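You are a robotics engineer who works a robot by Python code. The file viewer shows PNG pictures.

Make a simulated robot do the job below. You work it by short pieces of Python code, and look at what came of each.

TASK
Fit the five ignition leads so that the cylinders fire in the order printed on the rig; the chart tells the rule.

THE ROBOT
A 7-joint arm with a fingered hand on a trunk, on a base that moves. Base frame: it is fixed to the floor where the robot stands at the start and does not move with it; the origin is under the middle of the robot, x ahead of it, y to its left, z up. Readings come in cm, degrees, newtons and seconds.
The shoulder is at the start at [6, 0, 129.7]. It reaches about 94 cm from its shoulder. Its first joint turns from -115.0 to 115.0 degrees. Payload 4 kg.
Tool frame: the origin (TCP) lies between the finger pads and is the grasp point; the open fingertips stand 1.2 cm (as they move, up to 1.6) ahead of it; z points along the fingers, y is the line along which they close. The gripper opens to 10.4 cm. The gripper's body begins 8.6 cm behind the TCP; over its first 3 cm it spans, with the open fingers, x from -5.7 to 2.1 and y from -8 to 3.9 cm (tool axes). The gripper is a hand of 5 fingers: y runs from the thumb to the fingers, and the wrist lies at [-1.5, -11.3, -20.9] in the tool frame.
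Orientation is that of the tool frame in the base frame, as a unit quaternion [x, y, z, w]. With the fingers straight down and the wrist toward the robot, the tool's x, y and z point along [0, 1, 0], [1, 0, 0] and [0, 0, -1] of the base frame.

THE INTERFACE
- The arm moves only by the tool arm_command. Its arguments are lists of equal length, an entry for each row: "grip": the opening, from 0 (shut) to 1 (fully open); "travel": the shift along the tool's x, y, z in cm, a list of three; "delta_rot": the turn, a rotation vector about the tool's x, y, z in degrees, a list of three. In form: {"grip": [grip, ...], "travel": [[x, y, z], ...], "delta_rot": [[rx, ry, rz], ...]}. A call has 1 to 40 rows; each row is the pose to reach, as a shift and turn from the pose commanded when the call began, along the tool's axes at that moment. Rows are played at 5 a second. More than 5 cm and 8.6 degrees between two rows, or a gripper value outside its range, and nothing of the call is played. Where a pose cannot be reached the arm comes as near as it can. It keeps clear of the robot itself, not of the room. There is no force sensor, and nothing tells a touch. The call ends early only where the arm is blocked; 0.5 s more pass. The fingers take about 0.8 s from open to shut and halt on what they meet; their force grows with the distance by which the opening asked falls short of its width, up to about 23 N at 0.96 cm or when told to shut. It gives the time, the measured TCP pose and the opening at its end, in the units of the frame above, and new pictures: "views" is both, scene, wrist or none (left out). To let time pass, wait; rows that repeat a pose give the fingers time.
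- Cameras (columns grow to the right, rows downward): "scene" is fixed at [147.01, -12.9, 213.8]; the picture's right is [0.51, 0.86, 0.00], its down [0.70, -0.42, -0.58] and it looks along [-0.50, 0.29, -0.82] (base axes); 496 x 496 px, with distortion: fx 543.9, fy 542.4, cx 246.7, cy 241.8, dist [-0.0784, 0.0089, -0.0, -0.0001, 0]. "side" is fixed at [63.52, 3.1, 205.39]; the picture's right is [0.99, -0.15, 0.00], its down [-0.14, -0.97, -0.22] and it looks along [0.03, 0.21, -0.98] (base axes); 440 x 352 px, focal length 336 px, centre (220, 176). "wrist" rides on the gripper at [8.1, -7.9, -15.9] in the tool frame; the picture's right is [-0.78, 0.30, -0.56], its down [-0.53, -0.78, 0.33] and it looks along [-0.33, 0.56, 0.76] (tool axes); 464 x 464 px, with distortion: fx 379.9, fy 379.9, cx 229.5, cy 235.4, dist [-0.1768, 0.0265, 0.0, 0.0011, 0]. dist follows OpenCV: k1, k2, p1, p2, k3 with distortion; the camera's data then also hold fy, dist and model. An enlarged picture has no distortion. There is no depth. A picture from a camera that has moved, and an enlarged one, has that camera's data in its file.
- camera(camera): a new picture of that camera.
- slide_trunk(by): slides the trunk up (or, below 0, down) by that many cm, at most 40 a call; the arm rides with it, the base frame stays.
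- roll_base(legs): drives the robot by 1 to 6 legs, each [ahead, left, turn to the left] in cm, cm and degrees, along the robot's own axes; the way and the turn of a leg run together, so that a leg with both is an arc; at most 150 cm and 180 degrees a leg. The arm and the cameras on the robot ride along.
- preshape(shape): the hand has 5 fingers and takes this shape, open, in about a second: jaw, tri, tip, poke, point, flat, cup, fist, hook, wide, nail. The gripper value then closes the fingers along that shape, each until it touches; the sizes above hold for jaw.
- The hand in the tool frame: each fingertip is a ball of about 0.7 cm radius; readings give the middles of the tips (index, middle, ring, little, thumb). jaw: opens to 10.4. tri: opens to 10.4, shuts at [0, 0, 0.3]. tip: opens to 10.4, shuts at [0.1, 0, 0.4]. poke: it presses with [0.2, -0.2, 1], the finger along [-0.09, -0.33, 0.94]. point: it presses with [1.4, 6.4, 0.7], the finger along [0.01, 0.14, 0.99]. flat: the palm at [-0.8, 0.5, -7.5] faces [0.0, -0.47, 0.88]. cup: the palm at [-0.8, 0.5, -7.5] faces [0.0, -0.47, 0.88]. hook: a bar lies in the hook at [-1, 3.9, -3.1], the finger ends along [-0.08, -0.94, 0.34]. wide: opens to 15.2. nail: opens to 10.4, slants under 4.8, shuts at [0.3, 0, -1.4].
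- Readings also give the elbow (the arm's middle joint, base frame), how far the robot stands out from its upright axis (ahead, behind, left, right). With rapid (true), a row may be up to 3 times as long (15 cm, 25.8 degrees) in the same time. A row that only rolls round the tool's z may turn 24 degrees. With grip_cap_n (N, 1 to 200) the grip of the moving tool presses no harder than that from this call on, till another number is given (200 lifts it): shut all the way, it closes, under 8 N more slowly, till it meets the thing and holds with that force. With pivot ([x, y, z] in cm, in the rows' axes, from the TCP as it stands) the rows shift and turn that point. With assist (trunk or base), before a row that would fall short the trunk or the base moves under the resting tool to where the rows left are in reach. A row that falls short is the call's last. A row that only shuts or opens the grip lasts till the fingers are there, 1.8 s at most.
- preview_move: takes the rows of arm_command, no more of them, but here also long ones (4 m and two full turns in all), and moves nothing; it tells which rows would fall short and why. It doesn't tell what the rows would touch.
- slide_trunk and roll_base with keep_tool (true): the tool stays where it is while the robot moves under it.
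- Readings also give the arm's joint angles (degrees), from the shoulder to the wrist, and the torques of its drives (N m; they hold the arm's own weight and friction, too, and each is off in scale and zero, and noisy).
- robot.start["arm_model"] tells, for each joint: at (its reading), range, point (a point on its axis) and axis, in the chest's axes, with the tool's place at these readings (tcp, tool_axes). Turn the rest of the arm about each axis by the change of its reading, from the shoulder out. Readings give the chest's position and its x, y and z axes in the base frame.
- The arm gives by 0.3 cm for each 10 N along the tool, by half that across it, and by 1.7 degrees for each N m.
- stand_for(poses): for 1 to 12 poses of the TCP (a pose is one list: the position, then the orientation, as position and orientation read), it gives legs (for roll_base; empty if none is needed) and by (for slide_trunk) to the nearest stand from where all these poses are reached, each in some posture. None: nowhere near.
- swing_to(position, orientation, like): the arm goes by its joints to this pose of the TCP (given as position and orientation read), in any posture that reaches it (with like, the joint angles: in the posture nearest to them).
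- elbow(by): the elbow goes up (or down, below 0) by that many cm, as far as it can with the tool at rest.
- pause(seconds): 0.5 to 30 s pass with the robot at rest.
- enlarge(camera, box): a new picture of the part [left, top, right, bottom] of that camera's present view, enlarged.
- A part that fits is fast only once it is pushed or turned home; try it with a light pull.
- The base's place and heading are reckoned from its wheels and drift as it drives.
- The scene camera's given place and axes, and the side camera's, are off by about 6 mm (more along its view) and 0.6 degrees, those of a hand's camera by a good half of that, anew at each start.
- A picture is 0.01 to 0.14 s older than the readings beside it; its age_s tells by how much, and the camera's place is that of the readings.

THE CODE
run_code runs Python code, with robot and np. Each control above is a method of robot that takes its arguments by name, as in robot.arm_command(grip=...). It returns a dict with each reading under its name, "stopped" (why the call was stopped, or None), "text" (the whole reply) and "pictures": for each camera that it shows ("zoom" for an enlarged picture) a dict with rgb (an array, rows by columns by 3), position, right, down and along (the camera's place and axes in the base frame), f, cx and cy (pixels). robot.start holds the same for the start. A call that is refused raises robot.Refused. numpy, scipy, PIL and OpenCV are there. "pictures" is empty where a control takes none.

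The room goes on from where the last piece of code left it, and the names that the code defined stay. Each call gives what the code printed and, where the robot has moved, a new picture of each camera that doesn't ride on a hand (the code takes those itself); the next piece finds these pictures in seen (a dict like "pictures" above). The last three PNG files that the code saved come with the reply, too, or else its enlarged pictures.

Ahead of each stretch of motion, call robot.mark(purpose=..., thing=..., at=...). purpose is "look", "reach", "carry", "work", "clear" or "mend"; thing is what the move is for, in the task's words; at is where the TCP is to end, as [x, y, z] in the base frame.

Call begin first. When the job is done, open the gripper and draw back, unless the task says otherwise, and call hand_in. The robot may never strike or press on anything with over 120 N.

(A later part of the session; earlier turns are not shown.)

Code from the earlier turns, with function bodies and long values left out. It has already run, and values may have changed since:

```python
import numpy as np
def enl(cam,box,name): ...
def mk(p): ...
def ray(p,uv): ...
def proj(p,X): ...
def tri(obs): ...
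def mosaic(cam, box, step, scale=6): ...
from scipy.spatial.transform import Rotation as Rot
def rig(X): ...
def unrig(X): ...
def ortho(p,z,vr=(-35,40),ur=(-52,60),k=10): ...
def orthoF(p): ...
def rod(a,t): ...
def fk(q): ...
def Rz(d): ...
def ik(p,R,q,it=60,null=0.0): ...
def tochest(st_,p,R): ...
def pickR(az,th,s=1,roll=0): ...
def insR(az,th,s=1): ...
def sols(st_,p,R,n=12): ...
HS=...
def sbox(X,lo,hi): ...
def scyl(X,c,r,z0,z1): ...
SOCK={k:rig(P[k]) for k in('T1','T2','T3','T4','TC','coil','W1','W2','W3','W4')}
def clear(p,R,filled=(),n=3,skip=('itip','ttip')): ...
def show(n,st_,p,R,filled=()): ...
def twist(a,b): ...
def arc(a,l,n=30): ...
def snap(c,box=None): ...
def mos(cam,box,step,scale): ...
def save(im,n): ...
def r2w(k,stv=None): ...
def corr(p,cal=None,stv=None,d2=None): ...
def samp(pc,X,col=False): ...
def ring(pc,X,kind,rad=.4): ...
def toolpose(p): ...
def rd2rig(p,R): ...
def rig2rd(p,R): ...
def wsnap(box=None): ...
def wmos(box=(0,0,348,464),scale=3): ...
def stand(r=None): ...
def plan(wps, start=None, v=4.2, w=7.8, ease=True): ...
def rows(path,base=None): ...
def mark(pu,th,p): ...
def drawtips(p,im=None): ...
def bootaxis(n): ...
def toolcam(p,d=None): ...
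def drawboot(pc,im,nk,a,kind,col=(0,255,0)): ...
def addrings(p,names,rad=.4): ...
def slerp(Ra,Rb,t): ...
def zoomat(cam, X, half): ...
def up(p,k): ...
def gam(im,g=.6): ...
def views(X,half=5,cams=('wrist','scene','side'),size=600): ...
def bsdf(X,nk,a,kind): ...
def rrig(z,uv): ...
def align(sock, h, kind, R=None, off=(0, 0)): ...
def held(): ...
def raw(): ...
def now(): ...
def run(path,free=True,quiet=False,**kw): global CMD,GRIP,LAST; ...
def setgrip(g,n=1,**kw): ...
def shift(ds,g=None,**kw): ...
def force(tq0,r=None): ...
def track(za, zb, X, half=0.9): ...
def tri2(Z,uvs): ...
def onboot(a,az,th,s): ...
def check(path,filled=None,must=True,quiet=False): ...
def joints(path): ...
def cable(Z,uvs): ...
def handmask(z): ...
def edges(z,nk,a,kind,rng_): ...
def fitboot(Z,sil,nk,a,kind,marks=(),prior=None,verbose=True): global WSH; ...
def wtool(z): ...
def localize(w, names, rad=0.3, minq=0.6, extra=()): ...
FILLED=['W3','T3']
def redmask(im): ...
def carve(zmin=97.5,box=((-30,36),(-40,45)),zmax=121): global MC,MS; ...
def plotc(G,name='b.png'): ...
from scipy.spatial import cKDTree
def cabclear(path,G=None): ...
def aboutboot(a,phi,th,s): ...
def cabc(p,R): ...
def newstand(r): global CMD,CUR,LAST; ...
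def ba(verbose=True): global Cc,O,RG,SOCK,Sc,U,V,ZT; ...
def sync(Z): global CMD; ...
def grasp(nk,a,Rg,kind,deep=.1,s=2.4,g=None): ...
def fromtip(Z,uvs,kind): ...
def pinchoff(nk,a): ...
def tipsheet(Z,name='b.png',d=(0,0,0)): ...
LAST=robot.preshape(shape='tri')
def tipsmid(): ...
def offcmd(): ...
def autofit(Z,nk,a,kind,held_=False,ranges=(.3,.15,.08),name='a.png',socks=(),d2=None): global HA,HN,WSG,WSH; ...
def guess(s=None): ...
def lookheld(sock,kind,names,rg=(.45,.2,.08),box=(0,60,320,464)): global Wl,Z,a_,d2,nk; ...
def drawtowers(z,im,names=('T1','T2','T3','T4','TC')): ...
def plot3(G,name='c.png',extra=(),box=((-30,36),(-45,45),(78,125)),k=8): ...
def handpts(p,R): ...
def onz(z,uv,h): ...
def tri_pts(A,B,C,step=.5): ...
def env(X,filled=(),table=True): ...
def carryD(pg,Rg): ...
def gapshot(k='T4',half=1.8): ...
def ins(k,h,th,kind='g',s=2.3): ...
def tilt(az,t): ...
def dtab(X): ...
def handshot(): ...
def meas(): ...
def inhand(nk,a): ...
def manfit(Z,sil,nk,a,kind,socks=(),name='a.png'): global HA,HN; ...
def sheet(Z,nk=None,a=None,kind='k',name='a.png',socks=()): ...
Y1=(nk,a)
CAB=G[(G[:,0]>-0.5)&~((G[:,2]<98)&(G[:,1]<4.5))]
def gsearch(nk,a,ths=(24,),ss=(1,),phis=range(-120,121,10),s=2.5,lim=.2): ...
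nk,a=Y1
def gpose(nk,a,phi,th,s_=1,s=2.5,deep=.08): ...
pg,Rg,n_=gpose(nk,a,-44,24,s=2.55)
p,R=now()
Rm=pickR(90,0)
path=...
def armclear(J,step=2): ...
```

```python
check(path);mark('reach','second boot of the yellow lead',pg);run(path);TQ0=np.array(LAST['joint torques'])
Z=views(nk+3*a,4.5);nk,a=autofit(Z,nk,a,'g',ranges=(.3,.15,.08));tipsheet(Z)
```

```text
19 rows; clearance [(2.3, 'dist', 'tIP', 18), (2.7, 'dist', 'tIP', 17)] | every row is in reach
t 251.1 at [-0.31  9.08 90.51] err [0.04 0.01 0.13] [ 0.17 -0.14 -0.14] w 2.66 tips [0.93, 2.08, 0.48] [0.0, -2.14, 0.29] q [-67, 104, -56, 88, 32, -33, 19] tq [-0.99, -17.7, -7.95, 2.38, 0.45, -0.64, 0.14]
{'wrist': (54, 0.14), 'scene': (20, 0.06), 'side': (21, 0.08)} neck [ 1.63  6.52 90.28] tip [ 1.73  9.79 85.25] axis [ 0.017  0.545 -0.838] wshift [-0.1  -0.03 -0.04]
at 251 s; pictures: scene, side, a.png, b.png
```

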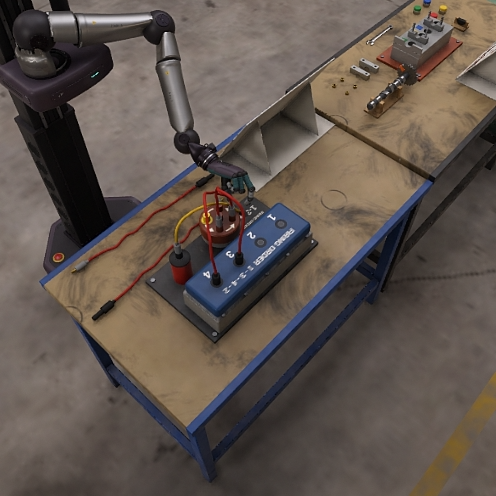

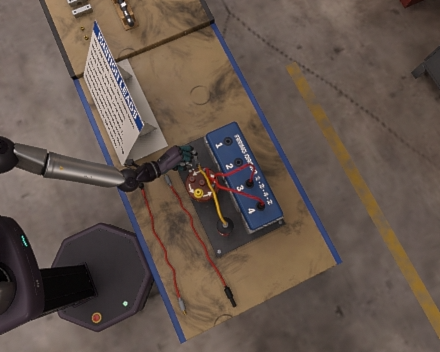

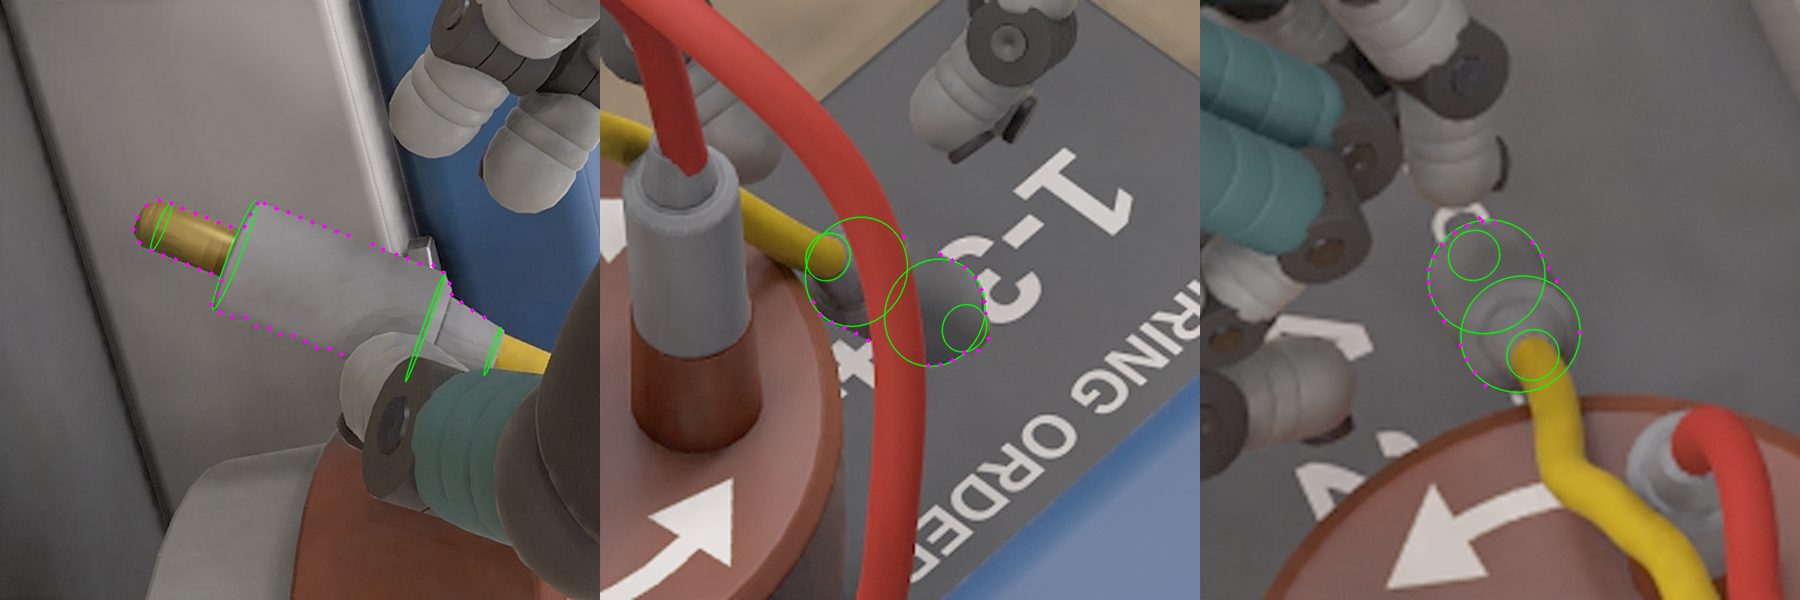

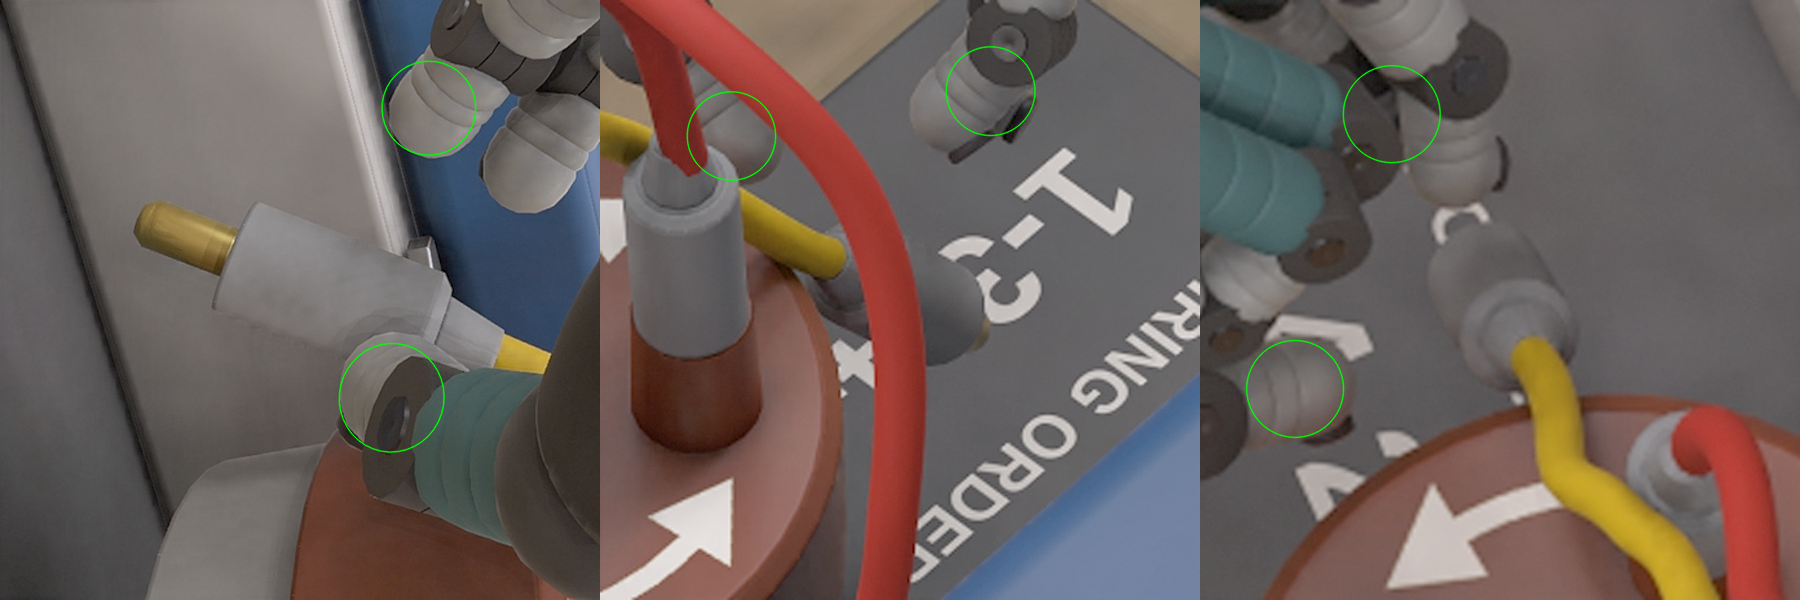

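```python
pg,Rg,n_=gpose(nk,a,-44,24,s=2.55,deep=.05)
run([(pg-2*Rg[:,2],Rg,.25),(pg-1.1*Rg[:,2],Rg,.25),(pg-.35*Rg[:,2],Rg,.25),(pg,Rg,.25),(pg,Rg,0)],free=False);print(force(TQ0),LAST['fingertips'])
h0=handshot()
Z=views(nk+3*a,4.5);nk,a=autofit(Z,nk,a,'g',False,ranges=(.4,.25,.15,.08));inhand(nk,a)
```

```text
t 253.5 at [ 1.52  8.01 88.37] err [ 0.03 -0.01  0.05] [ 0.14 -0.17 -0.14] w 1.34 tips [0.99, 1.06, 0.44] [0.03, -1.38, 0.19] q [-60, 104, -52, 83, 35, -36, 10] tq [-1.32, -18.82, -7.12, 1.64, 0.44, -0.81, 0.15]
[-0.4 -1.   0.7] [[0.99, 1.06, 0.44], [-0.8, 1.04, 0.3], [-2.49, -0.66, -5.79], [-3.55, -0.83, -6.46], [0.03, -1.38, 0.19]]
{'wrist': (40, 0.1), 'scene': (9, 0.16), 'side': (6, 0.23)} neck [ 1.41  6.67 90.39] tip [ 1.69  9.49 85.11] axis [ 0.046  0.471 -0.881] wshift [-0.04 -0.01  0.02]
i s 3.51 dist 1.25 beyond -0.28 | m s 1.88 dist 1.23 beyond 0.46 | t s 2.64 dist 1.25 beyond -0.04 | theta 28.7 lat -2.0
at 253 s; pictures: scene, side, a.png
```

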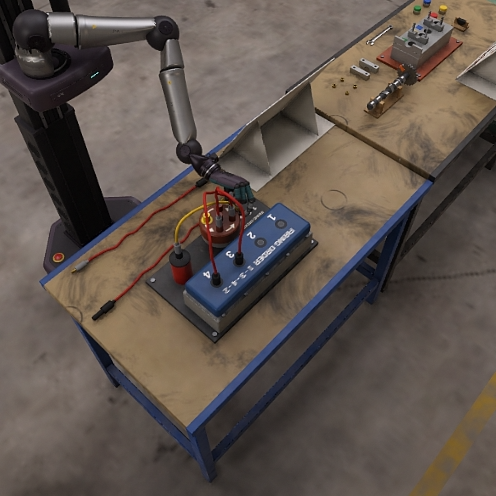

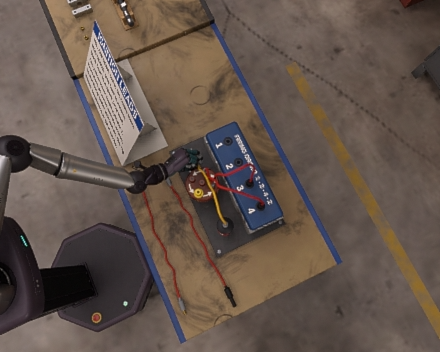

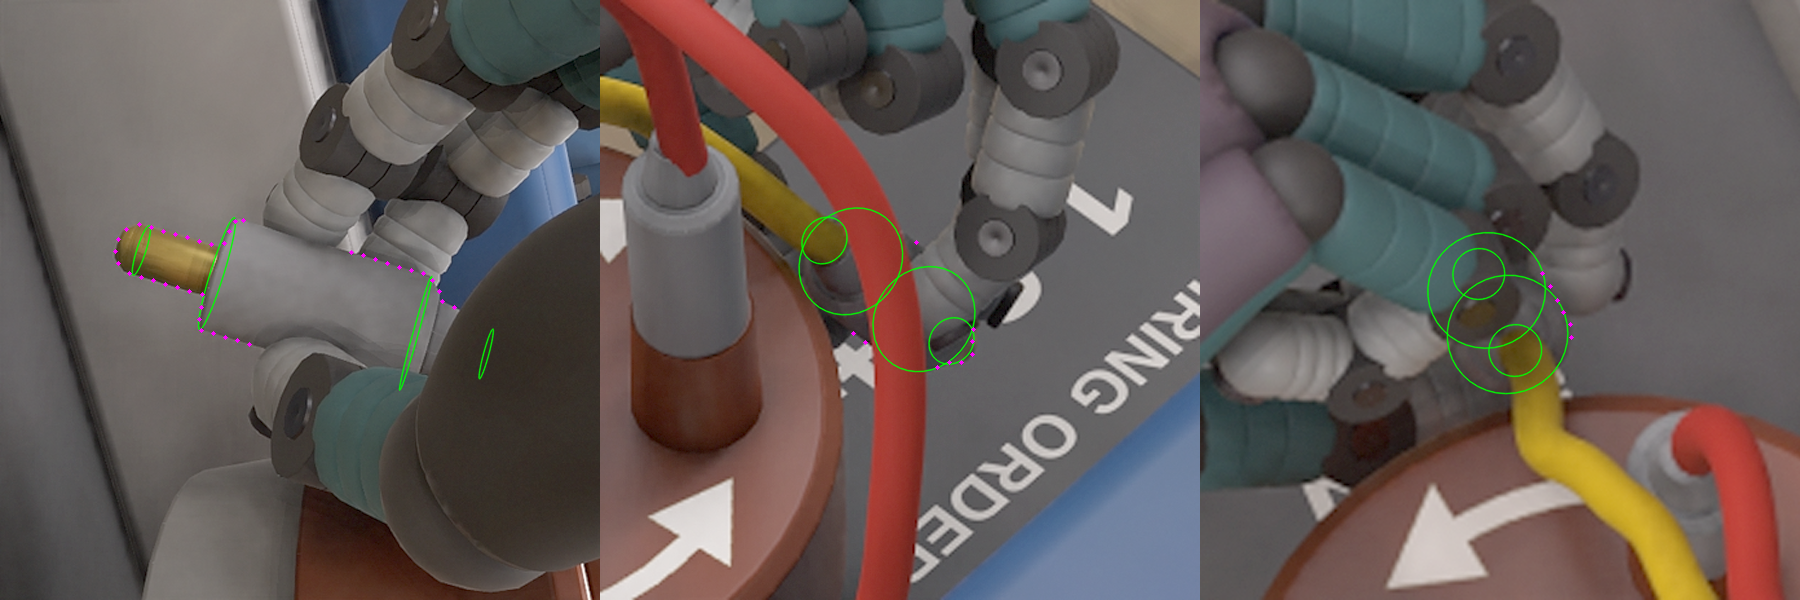

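```python
p,R=now();HN,HA=R.T@(nk-p),R.T@a
pe,Re=align('TC',1.0,'g',insR(-12,29));print(pe)
wps=[(p+[-.6,1,3.5],slerp(R,Re,.1),0,2.5),(np.array([-1.2,7.5,97.]),slerp(R,Re,.55),0,3.5),(np.array([-1.8,4,100.]),slerp(R,Re,.9),0,3)]
path=plan(wps);check(path);cabclear(path);print([clear(p_,R_,FILLED,1,skip=())[0] for p_,R_,g in path]);print([(p_+R_@(HN+6*HA)).round(1).tolist() for p_,R_,g in path])
mark('carry','yellow lead to the centre tower',pe);run(path);print(LAST['fingertips'])
save(np.hstack([h0,handshot()]),'b.png')
nk,a=held();Z=views(nk+3*a,4.5);nk,a=autofit(Z,nk,a,'g',False,ranges=(.3,.15,.08));inhand(nk,a)
```

```text
[-0.16020287  0.15955454 98.05815783]
9 rows; clearance [(1.0, 'dist', 'tIP', 0), (1.5, 'dist', 'tIP', 1)] | every row is in reach
cable: 4.7lP 5.1lD 5.5lD 6.1lD 5.3ttip 4.5ttip 3.7ttip 3.2ttip 3.1ttip
[(0.7, 'dist', 'ttip'), (1.2, 'dist', 'ttip'), (1.3, 'dist', 'ttip'), (2.3, 'dist', 'ttip'), (2.8, 'T2', 'ttip'), (3.4, 'T2', 'ttip'), (3.4, 'T4', 'ttip'), (3.5, 'T4', 'ttip'), (3.5, 'T4', 'ttip')]
[[1.5, 9.8, 86.1], [1.2, 10.3, 88.0], [0.5, 10.1, 90.0], [-0.3, 9.4, 91.6], [-1.0, 8.5, 93.0], [-1.4, 7.4, 94.3], [-1.6, 5.7, 95.5], [-1.7, 4.5, 96.2], [-1.7, 4.0, 96.5]]
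t 256.0 at [-1.8   4.02 99.98] err [ 0.    0.02 -0.02] [ 0.06  0.01 -0.07] w 1.2 tips [0.78, 1.23, 0.43] [0.03, -1.38, 0.19] q [-60, 102, -66, 105, 3, -72, 8] tq [-0.9, -16.63, -7.85, 2.52, 1.05, -0.32, 0.09]
[[0.78, 1.23, 0.43], [-0.79, 1.06, 0.27], [-2.46, -0.38, -6.58], [-3.7, -0.54, -7.05], [0.03, -1.38, 0.19]]
{'wrist': (44, 0.08), 'scene': (24, 0.14), 'side': (12, 0.43)} neck [ -1.67   3.68 102.36] tip [-1.6   3.96 96.37] axis [ 0.011  0.047 -0.999] wshift [ 0.01 -0.17 -0.02]
i s 3.23 dist 1.44 beyond -0.23 | m s 1.80 dist 1.28 beyond 0.42 | t s 2.55 dist 1.21 beyond -0.06 | theta 29.9 lat -1.9
at 256 s; pictures: scene, side, b.png, a.png
```

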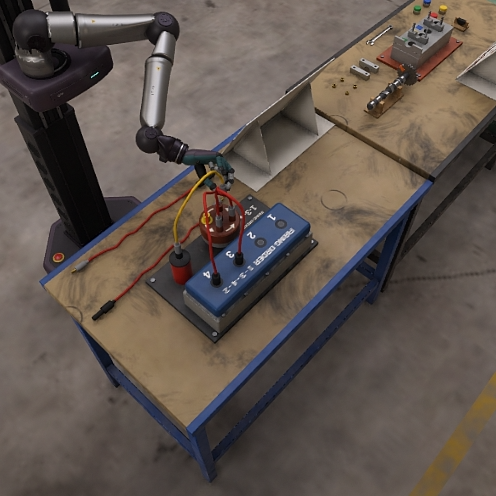

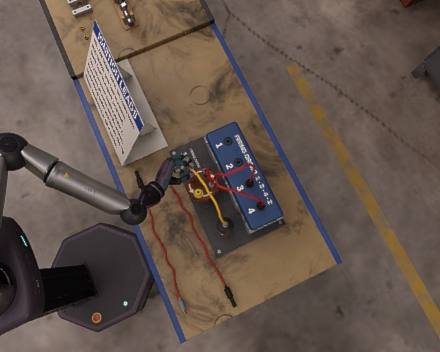

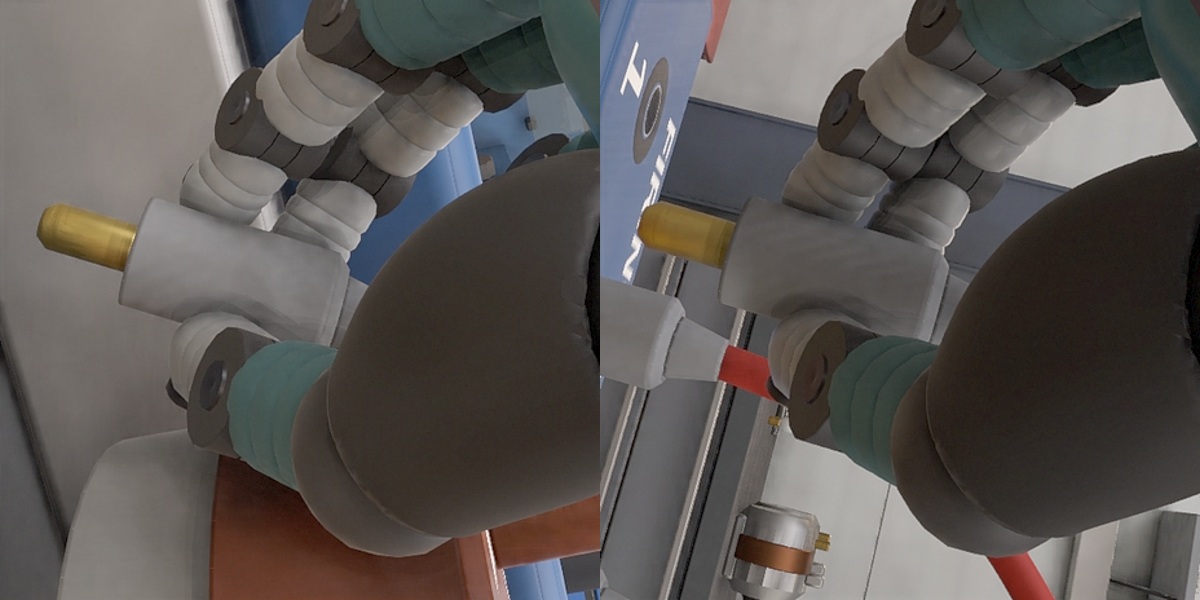

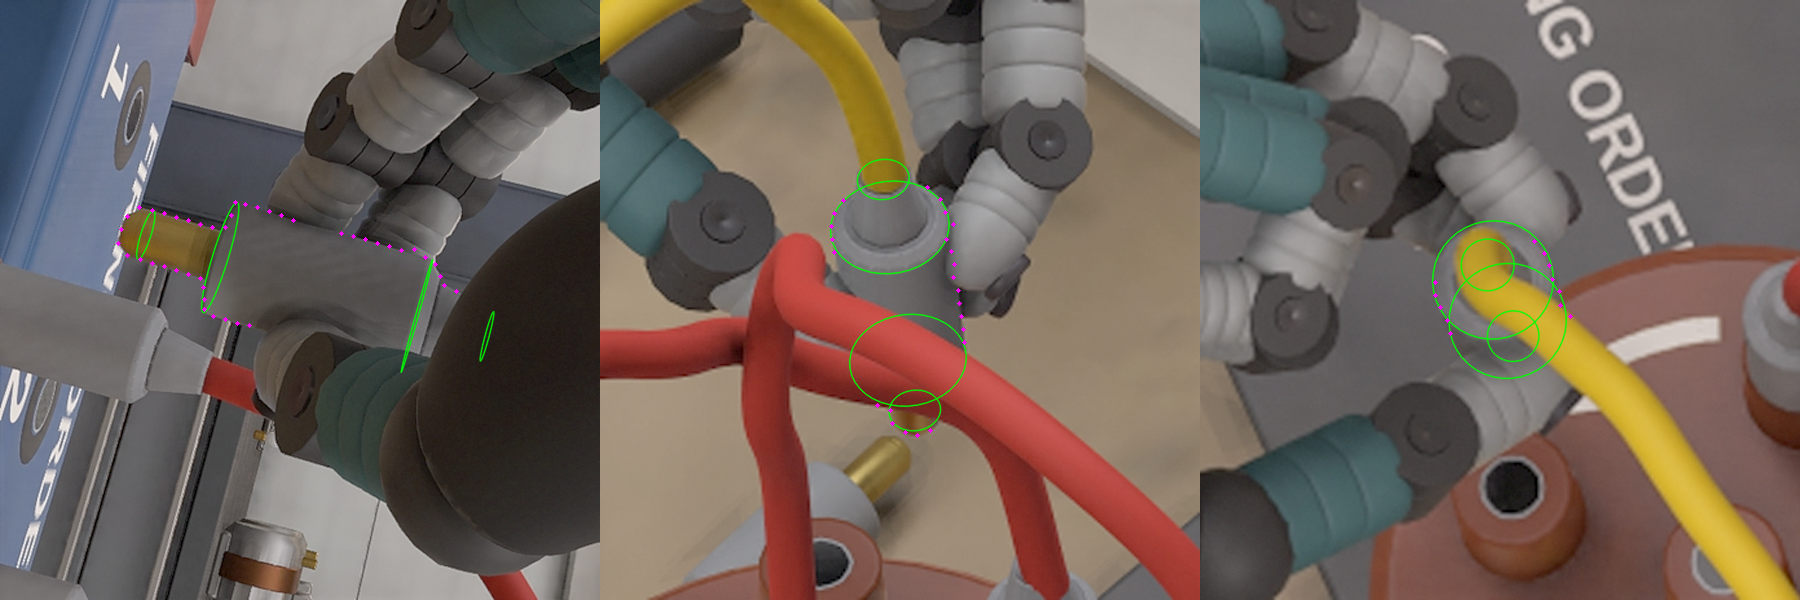

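```python
p,R=now();HN,HA=R.T@(nk-p),R.T@a
pe,Re=align('TC',.7,'g',insR(-8,30));print(pe,clear(pe-[0,0,2.6],Re,FILLED,4,skip=()))
path=plan([(pe+[-.7,1,1.2],Re,0,2.5),(pe,Re,0,1.2)]);check(path);run(path,free=False);TQ0=np.array(LAST['joint torques'])
nk,a=held();Z=views(nk+4.5*a,4.2);d2=localize(Z['wrist'],['TC','T1','T2'],.3,extra=[]) if False else None
nk,a=autofit(Z,nk,a,'g',False,ranges=(.3,.15,.08),socks=('TC','T1','T2'));inhand(nk,a)
```

```text
[-0.18679156  0.19426893 97.84676098] [(0.8, 'TC', 'itip'), (0.9, 'T2', 'iDIP'), (1.0, 'T4', 'itip'), (1.2, 'T3', 'ttip')]
5 rows; clearance [(2.0, 'T4', 'mD', 4), (2.1, 'T4', 'mD', 3)] | every row is in reach
t 257.3 at [-0.23  0.11 97.89] err [-0.04 -0.08  0.04] [ 0.08 -0.16 -0.17] w 1.2 tips [0.78, 1.23, 0.43] [0.03, -1.38, 0.19] q [-49, 104, -67, 99, -2, -82, 3] tq [-0.84, -16.87, -7.16, 2.39, 1.1, -0.25, 0.05]
{'wrist': (42, 0.1), 'scene': (27, 0.08), 'side': (13, 0.31)} neck [-1.6000e-01  8.0000e-02  1.0025e+02] tip [ 7.000e-02 -3.000e-02  9.425e+01] axis [ 0.038 -0.018 -0.999] wshift [ 0.02 -0.04 -0.01]
tip - TC [ 0.07 -0.03  0.73]
tip - T1 [2.61 2.51 0.73]
tip - T2 [ 2.61 -2.57  0.73]
i s 3.23 dist 1.42 beyond -0.19 | m s 1.83 dist 1.28 beyond 0.51 | t s 2.58 dist 1.23 beyond 0.00 | theta 32.2 lat -2.6
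at 257 s; pictures: scene, side, a.png
```

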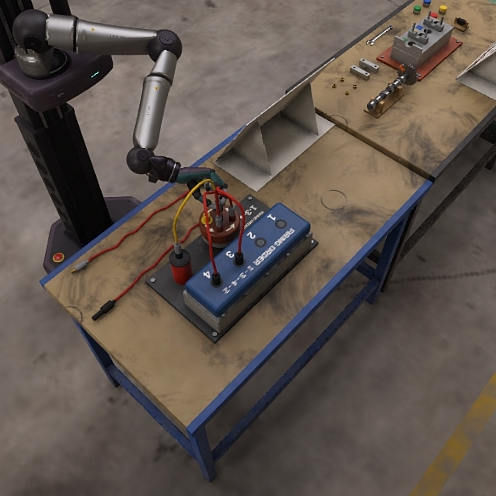

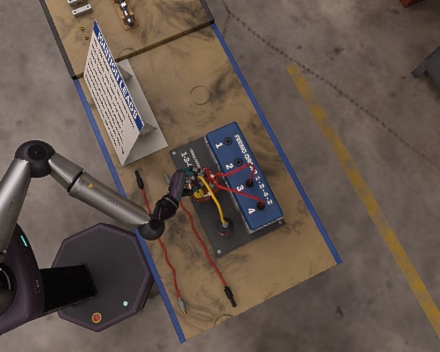

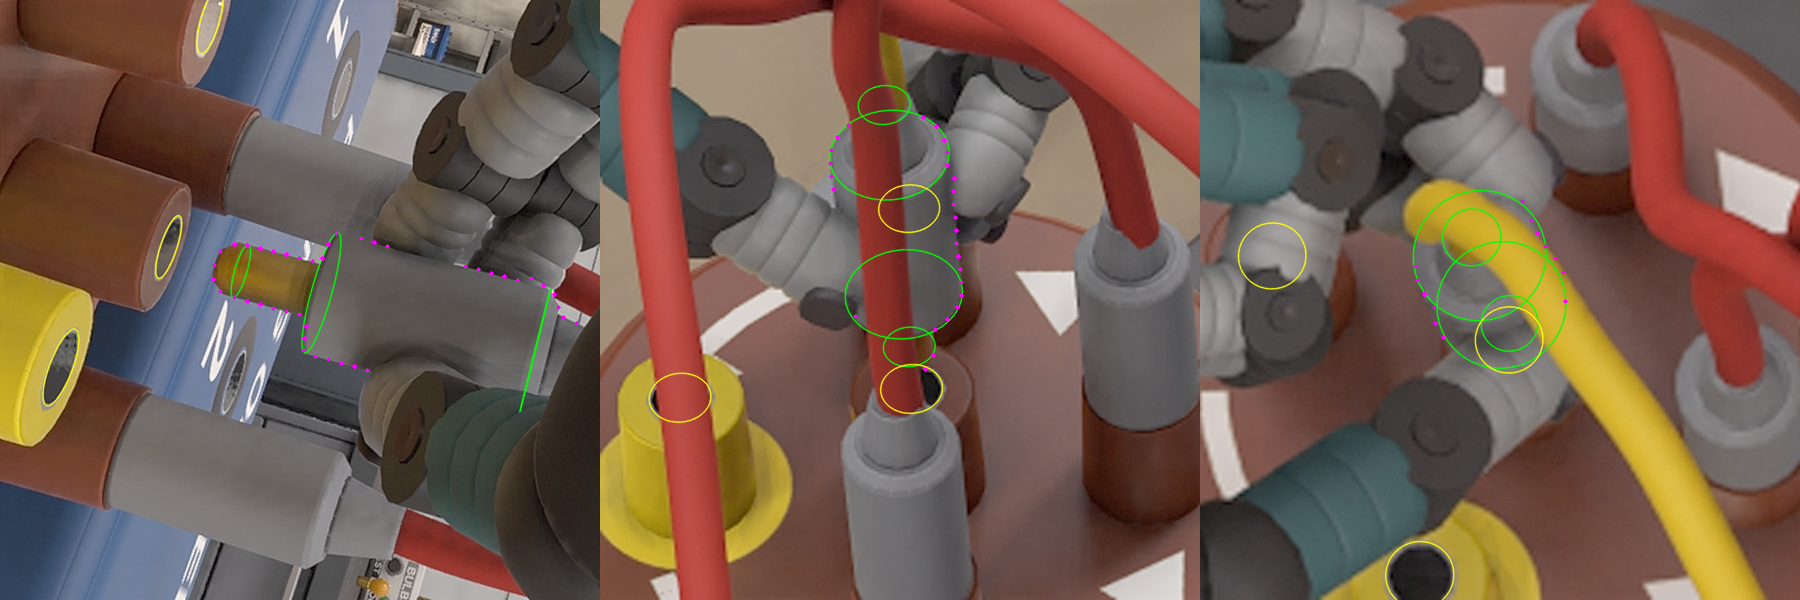

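```python
p,R=now();HN,HA=R.T@(nk-p),R.T@a
pe,Re=align('TC',.2,'g');print(pe-p);mark('work','yellow lead into the centre tower',pe-[0,0,2])
run([(pe+[0,0,.1],Re,0),(pe-[0,0,.4],Re,0),(pe-[0,0,.9],Re,0)],free=False);print(force(TQ0),LAST['fingertips'])
nk,a=held();Z=views(SOCK['TC']+[0,0,1.5],3.5);sheet(Z,nk,a,'g',socks=('TC',))
```

```text
[ 0.06628524 -0.0330809  -0.51621982]
t 258.5 at [-8.000e-02  1.400e-01  9.666e+01] err [ 0.04 -0.02  0.22] [ 0.07 -0.59 -0.18] w 1.19 tips [0.78, 1.23, 0.43] [0.03, -1.38, 0.19] q [-48, 105, -66, 97, -3, -82, 4] tq [-1.04, -15.98, -6.7, 2.45, 0.87, -0.11, 0.05]
[-0.2  0.1  1.4] [[0.78, 1.23, 0.43], [-0.79, 1.06, 0.27], [-2.46, -0.38, -6.58], [-3.7, -0.54, -7.05], [0.03, -1.38, 0.19]]
at 259 s; pictures: scene, side, a.png
```

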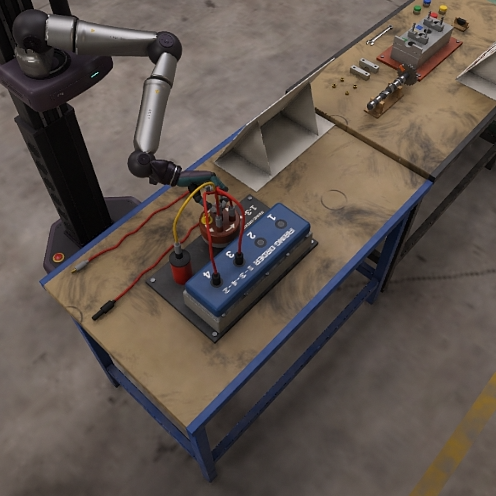

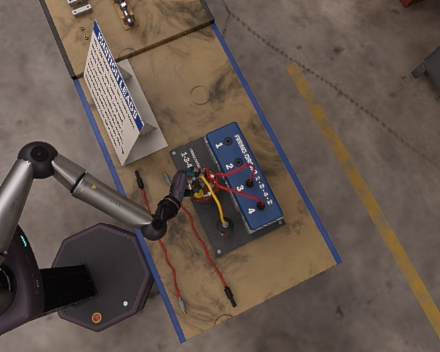

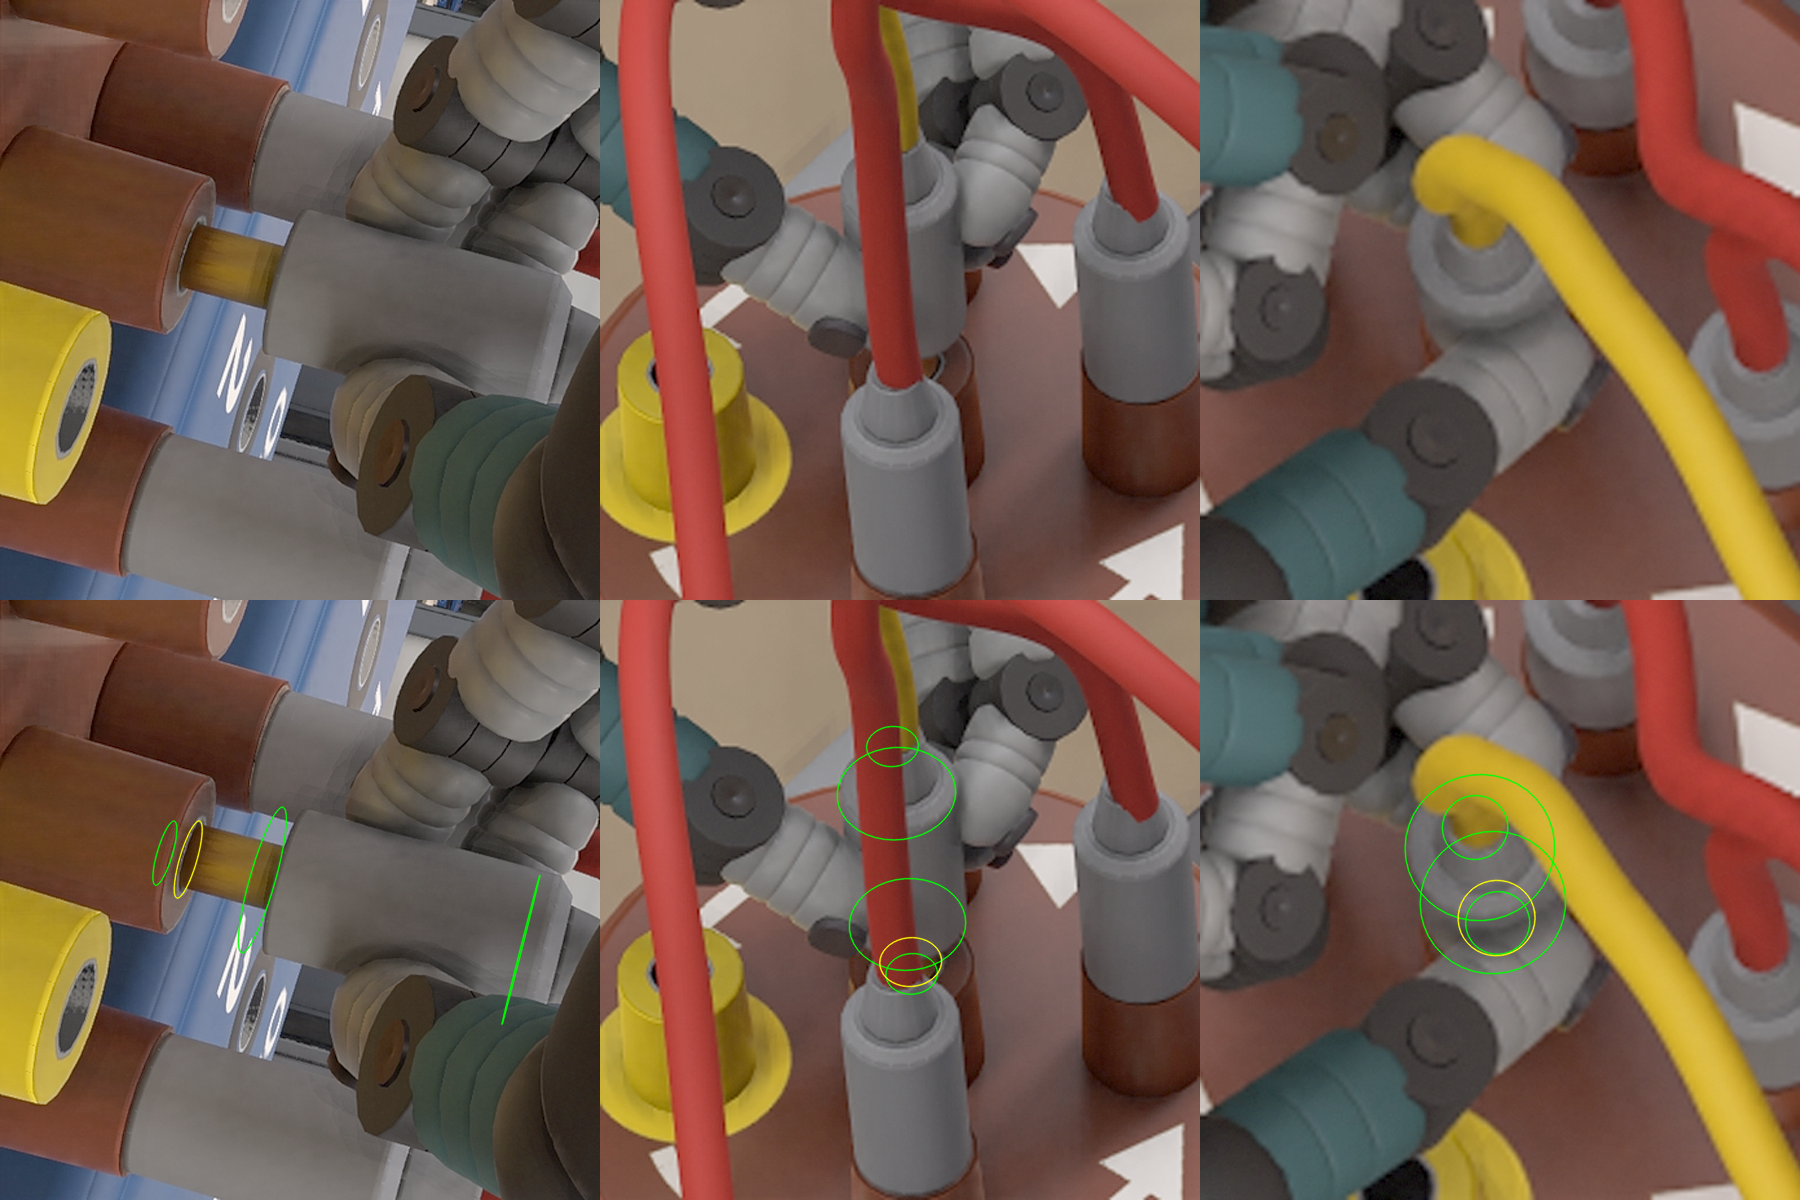

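```python
shift([[0,0,-.6],[0,0,-1.2],[0,0,-1.7],[0,0,-2.1]]);print(force(TQ0),LAST['fingertips'])
Z=views(SOCK['TC']+[0,0,1.5],3.5);save(np.hstack([gapshot('TC')]+[gam(z['rgb']) for z in Z.values()][:2]),'a.png')
```

```text
t 259.8 at [-8.000e-02  3.600e-01  9.546e+01] err [0.04 0.2  1.13] [ 0.63 -0.8  -0.08] w 1.19 tips [0.74, 1.06, 0.35] [-0.54, -1.29, 0.19] q [-48, 106, -65, 95, -2, -81, 2] tq [-0.61, -5.49, 2.14, 2.12, -3.38, 1.35, 0.51]
[ 0.8  0.9 23.2] [[0.74, 1.06, 0.35], [-0.95, 1.06, 0.26], [-2.46, -0.38, -6.58], [-3.7, -0.54, -7.05], [-0.54, -1.29, 0.19]]
at 260 s; pictures: scene, side, a.png
```

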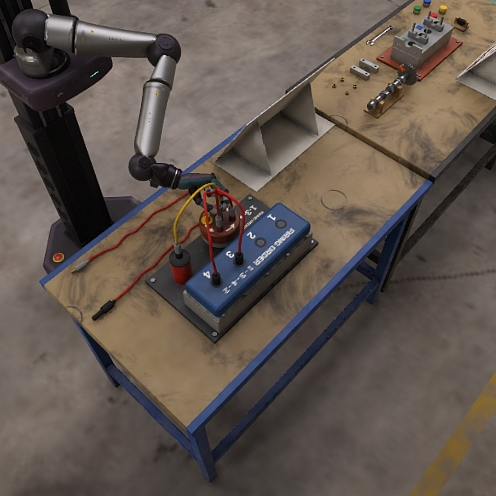

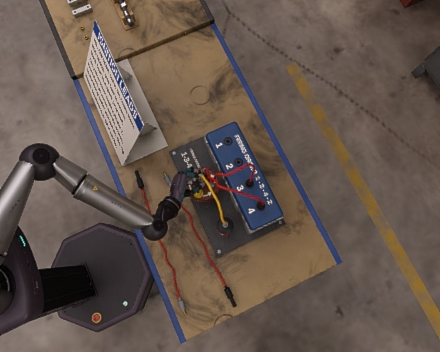

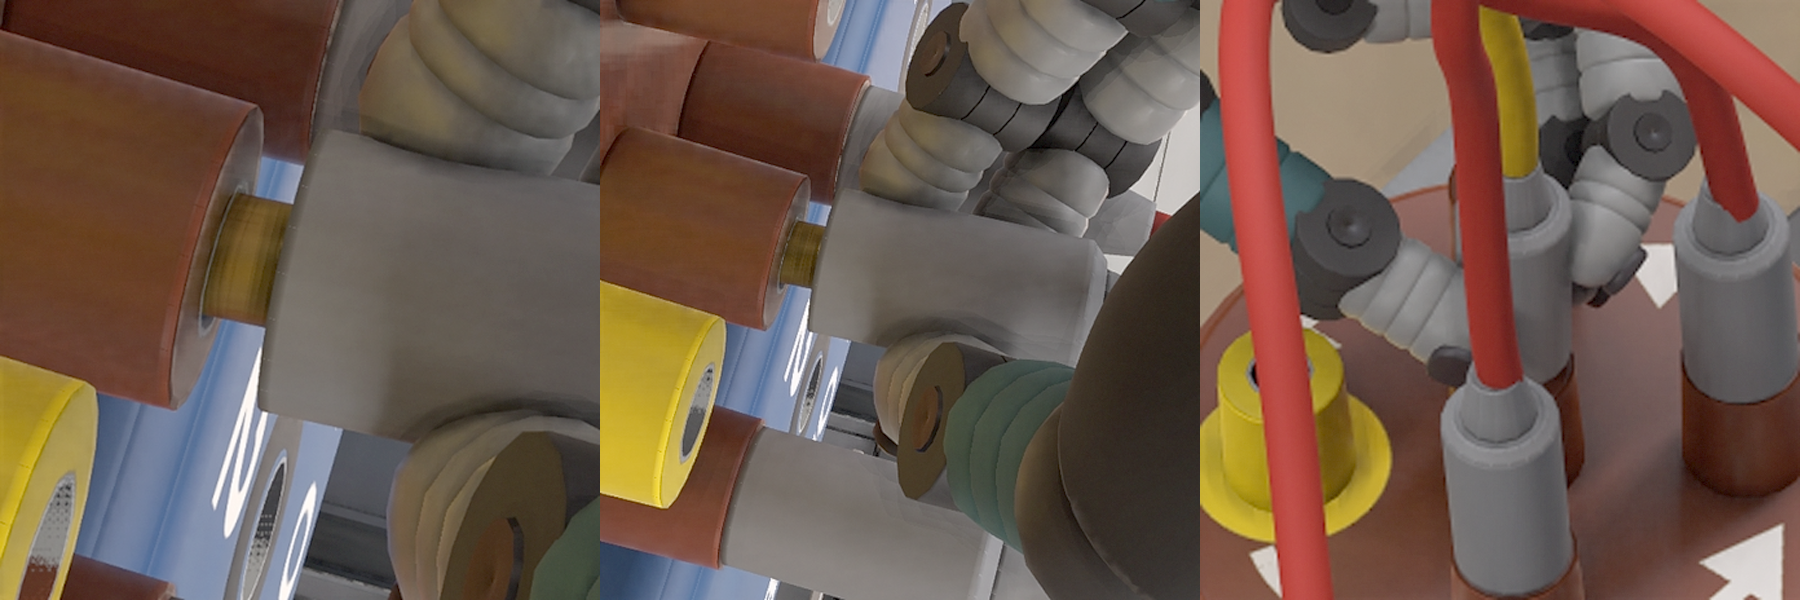

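```python
nk,a=autofit(views(SOCK['TC']+[0,0,2.2],3.8),SOCK['TC']+[0,.3,4.8],np.array([0,-.07,-1]),'g',ranges=(.3,.15,.08),socks=('TC',));inhand(nk,a)
```

```text
{'wrist': (29, 0.08), 'scene': (27, 0.2), 'side': (7, 0.33)} neck [2.000e-02 3.300e-01 9.821e+01] tip [3.000e-02 5.000e-02 9.221e+01] axis [ 0.001 -0.047 -0.999] wshift [-0.04 -0.05 -0.13]
tip - TC [ 0.03  0.05 -1.32]
i s 4.59 dist 1.15 beyond -0.25 | m s 3.12 dist 1.15 beyond 0.58 | t s 3.64 dist 1.36 beyond 0.30 | theta 32.5 lat -5.2
at 260 s; pictures: a.png
```

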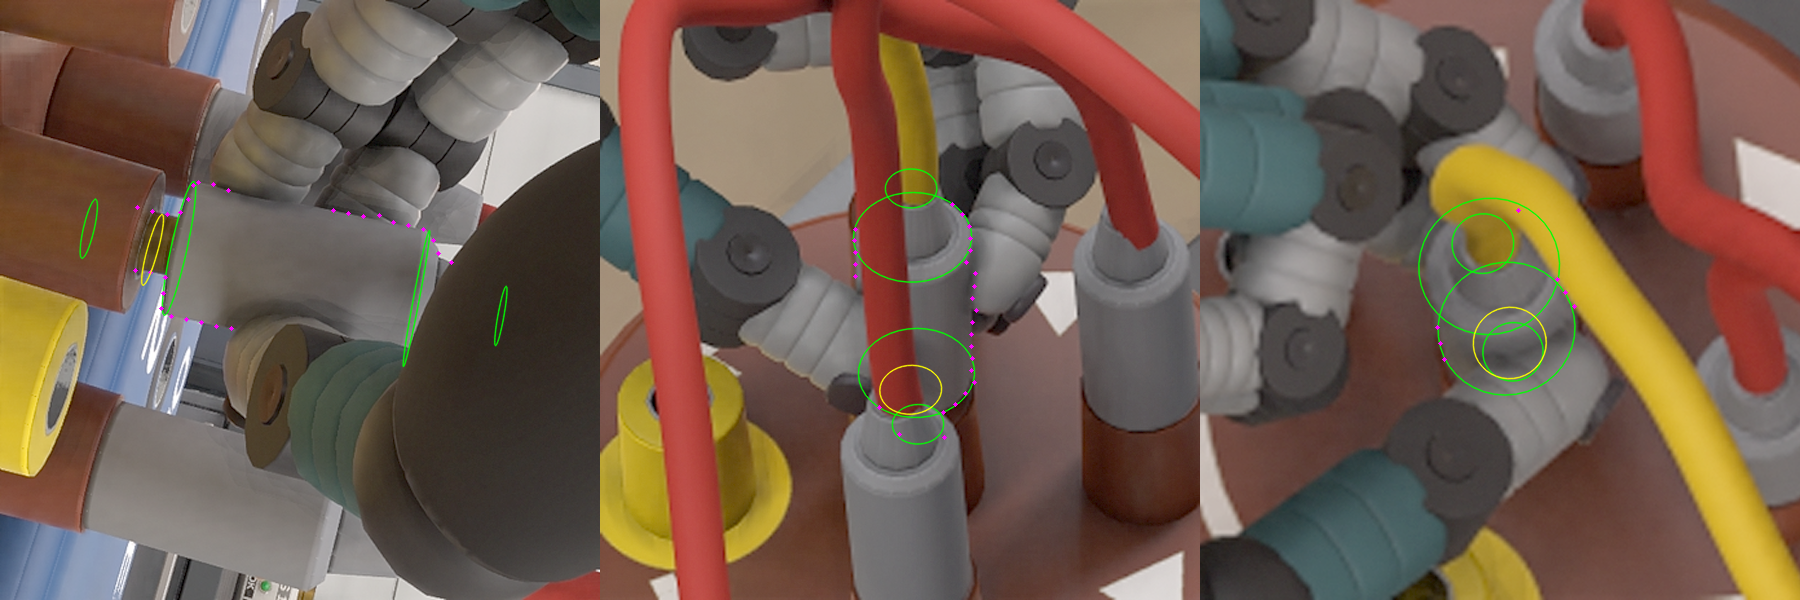

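```python
p,R=now();Q=rod(np.array([1.,0,0]),np.radians(4.5));piv=np.array([0,0,92.]);p2=piv+Q@(p-piv)+[0,-.08,0]
run([((p+p2)/2,slerp(R,Q@R,.5),0),(p2,Q@R,0),(p2,Q@R,0)],free=False);print(force(TQ0),LAST['fingertips'])
Z=views(SOCK['TC']+[0,0,1.5],3.5);save(np.hstack([gapshot('TC')]+[gam(z['rgb']) for z in Z.values()][:2]),'a.png')
```

```text
t 260.6 at [-0.12  0.16 95.05] err [0.   0.26 0.71] [ 0.17 -0.75  0.19] w 1.25 tips [0.74, 1.06, 0.35] [-0.56, -1.27, 0.18] q [-45, 106, -64, 94, 0, -84, 3] tq [0.51, -9.16, -1.56, 3.49, -1.72, 1.41, 0.38]
[ 1.   2.8 14.6] [[0.74, 1.06, 0.35], [-0.87, 1.19, 0.32], [-2.46, -0.38, -6.58], [-3.7, -0.54, -7.05], [-0.56, -1.27, 0.18]]
at 261 s; pictures: scene, side, a.png
```

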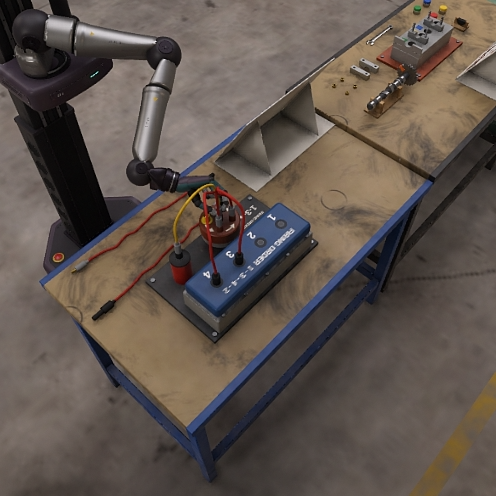

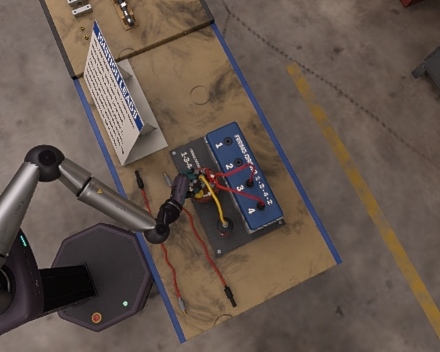

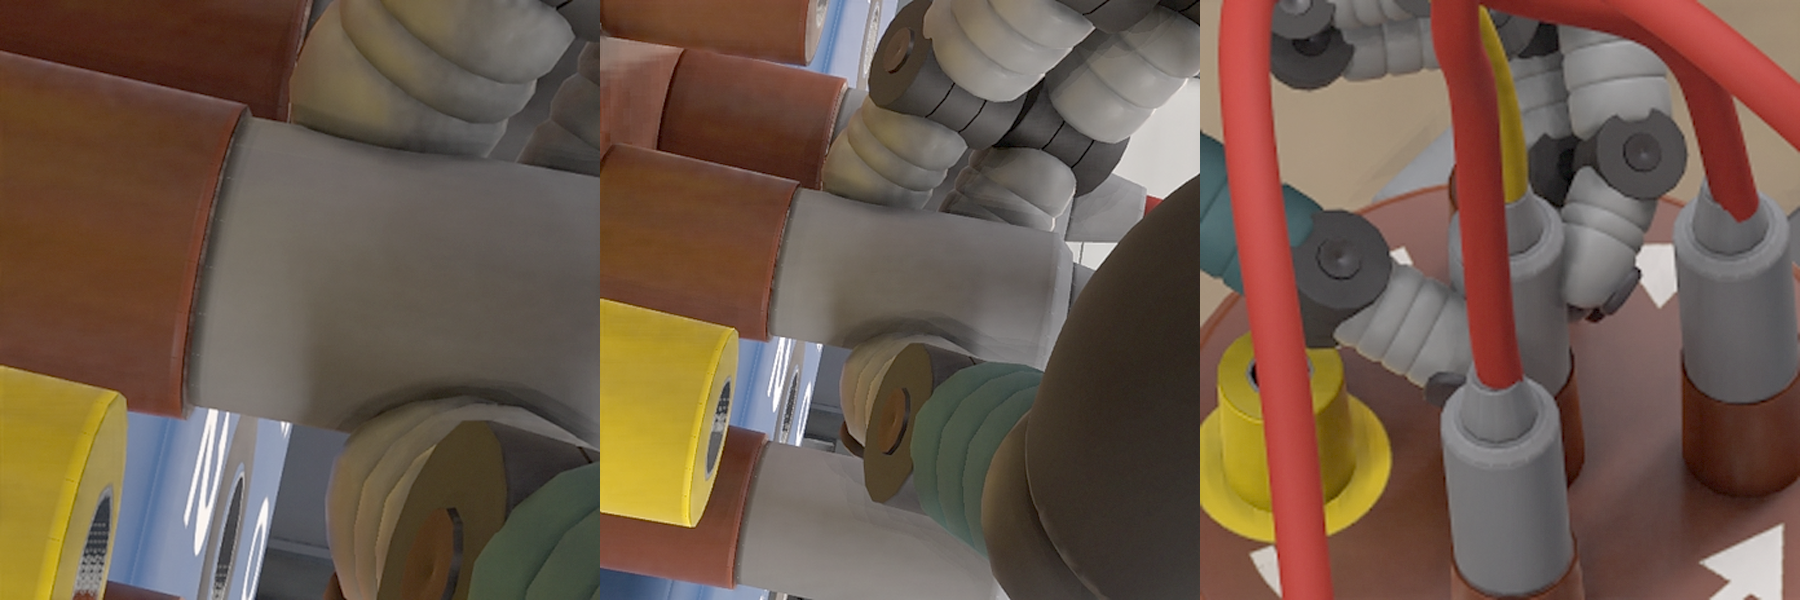

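```python
shift([[0,.05,.6],[0,.12,1.25]]);print(force(TQ0),LAST['fingertips'])
Z=views(SOCK['TC']+[0,0,1.5],3.5);save(np.hstack([gapshot('TC')]+[gam(z['rgb']) for z in Z.values()][:2]),'a.png')
Zc=views(np.array([-8,-8,88.]),32,cams=('scene','side'),size=950);sheet(Zc,name='b.png')
```

```text
t 261.4 at [-1.100e-01  5.000e-02  9.532e+01] err [ 0.01  0.03 -0.27] [-0.03  0.09  0.18] w 1.16 tips [0.93, 1.05, 0.28] [-0.18, -1.4, 0.17] q [-46, 106, -64, 95, -1, -84, 4] tq [-0.41, -19.47, -10.52, 3.95, 2.59, -0.54, -0.06]
[ 1.7  1.8 -8.6] [[0.93, 1.05, 0.28], [-0.87, 1.19, 0.32], [-2.46, -0.38, -6.58], [-3.7, -0.54, -7.05], [-0.18, -1.4, 0.17]]
at 261 s; pictures: scene, side, a.png, b.png
```

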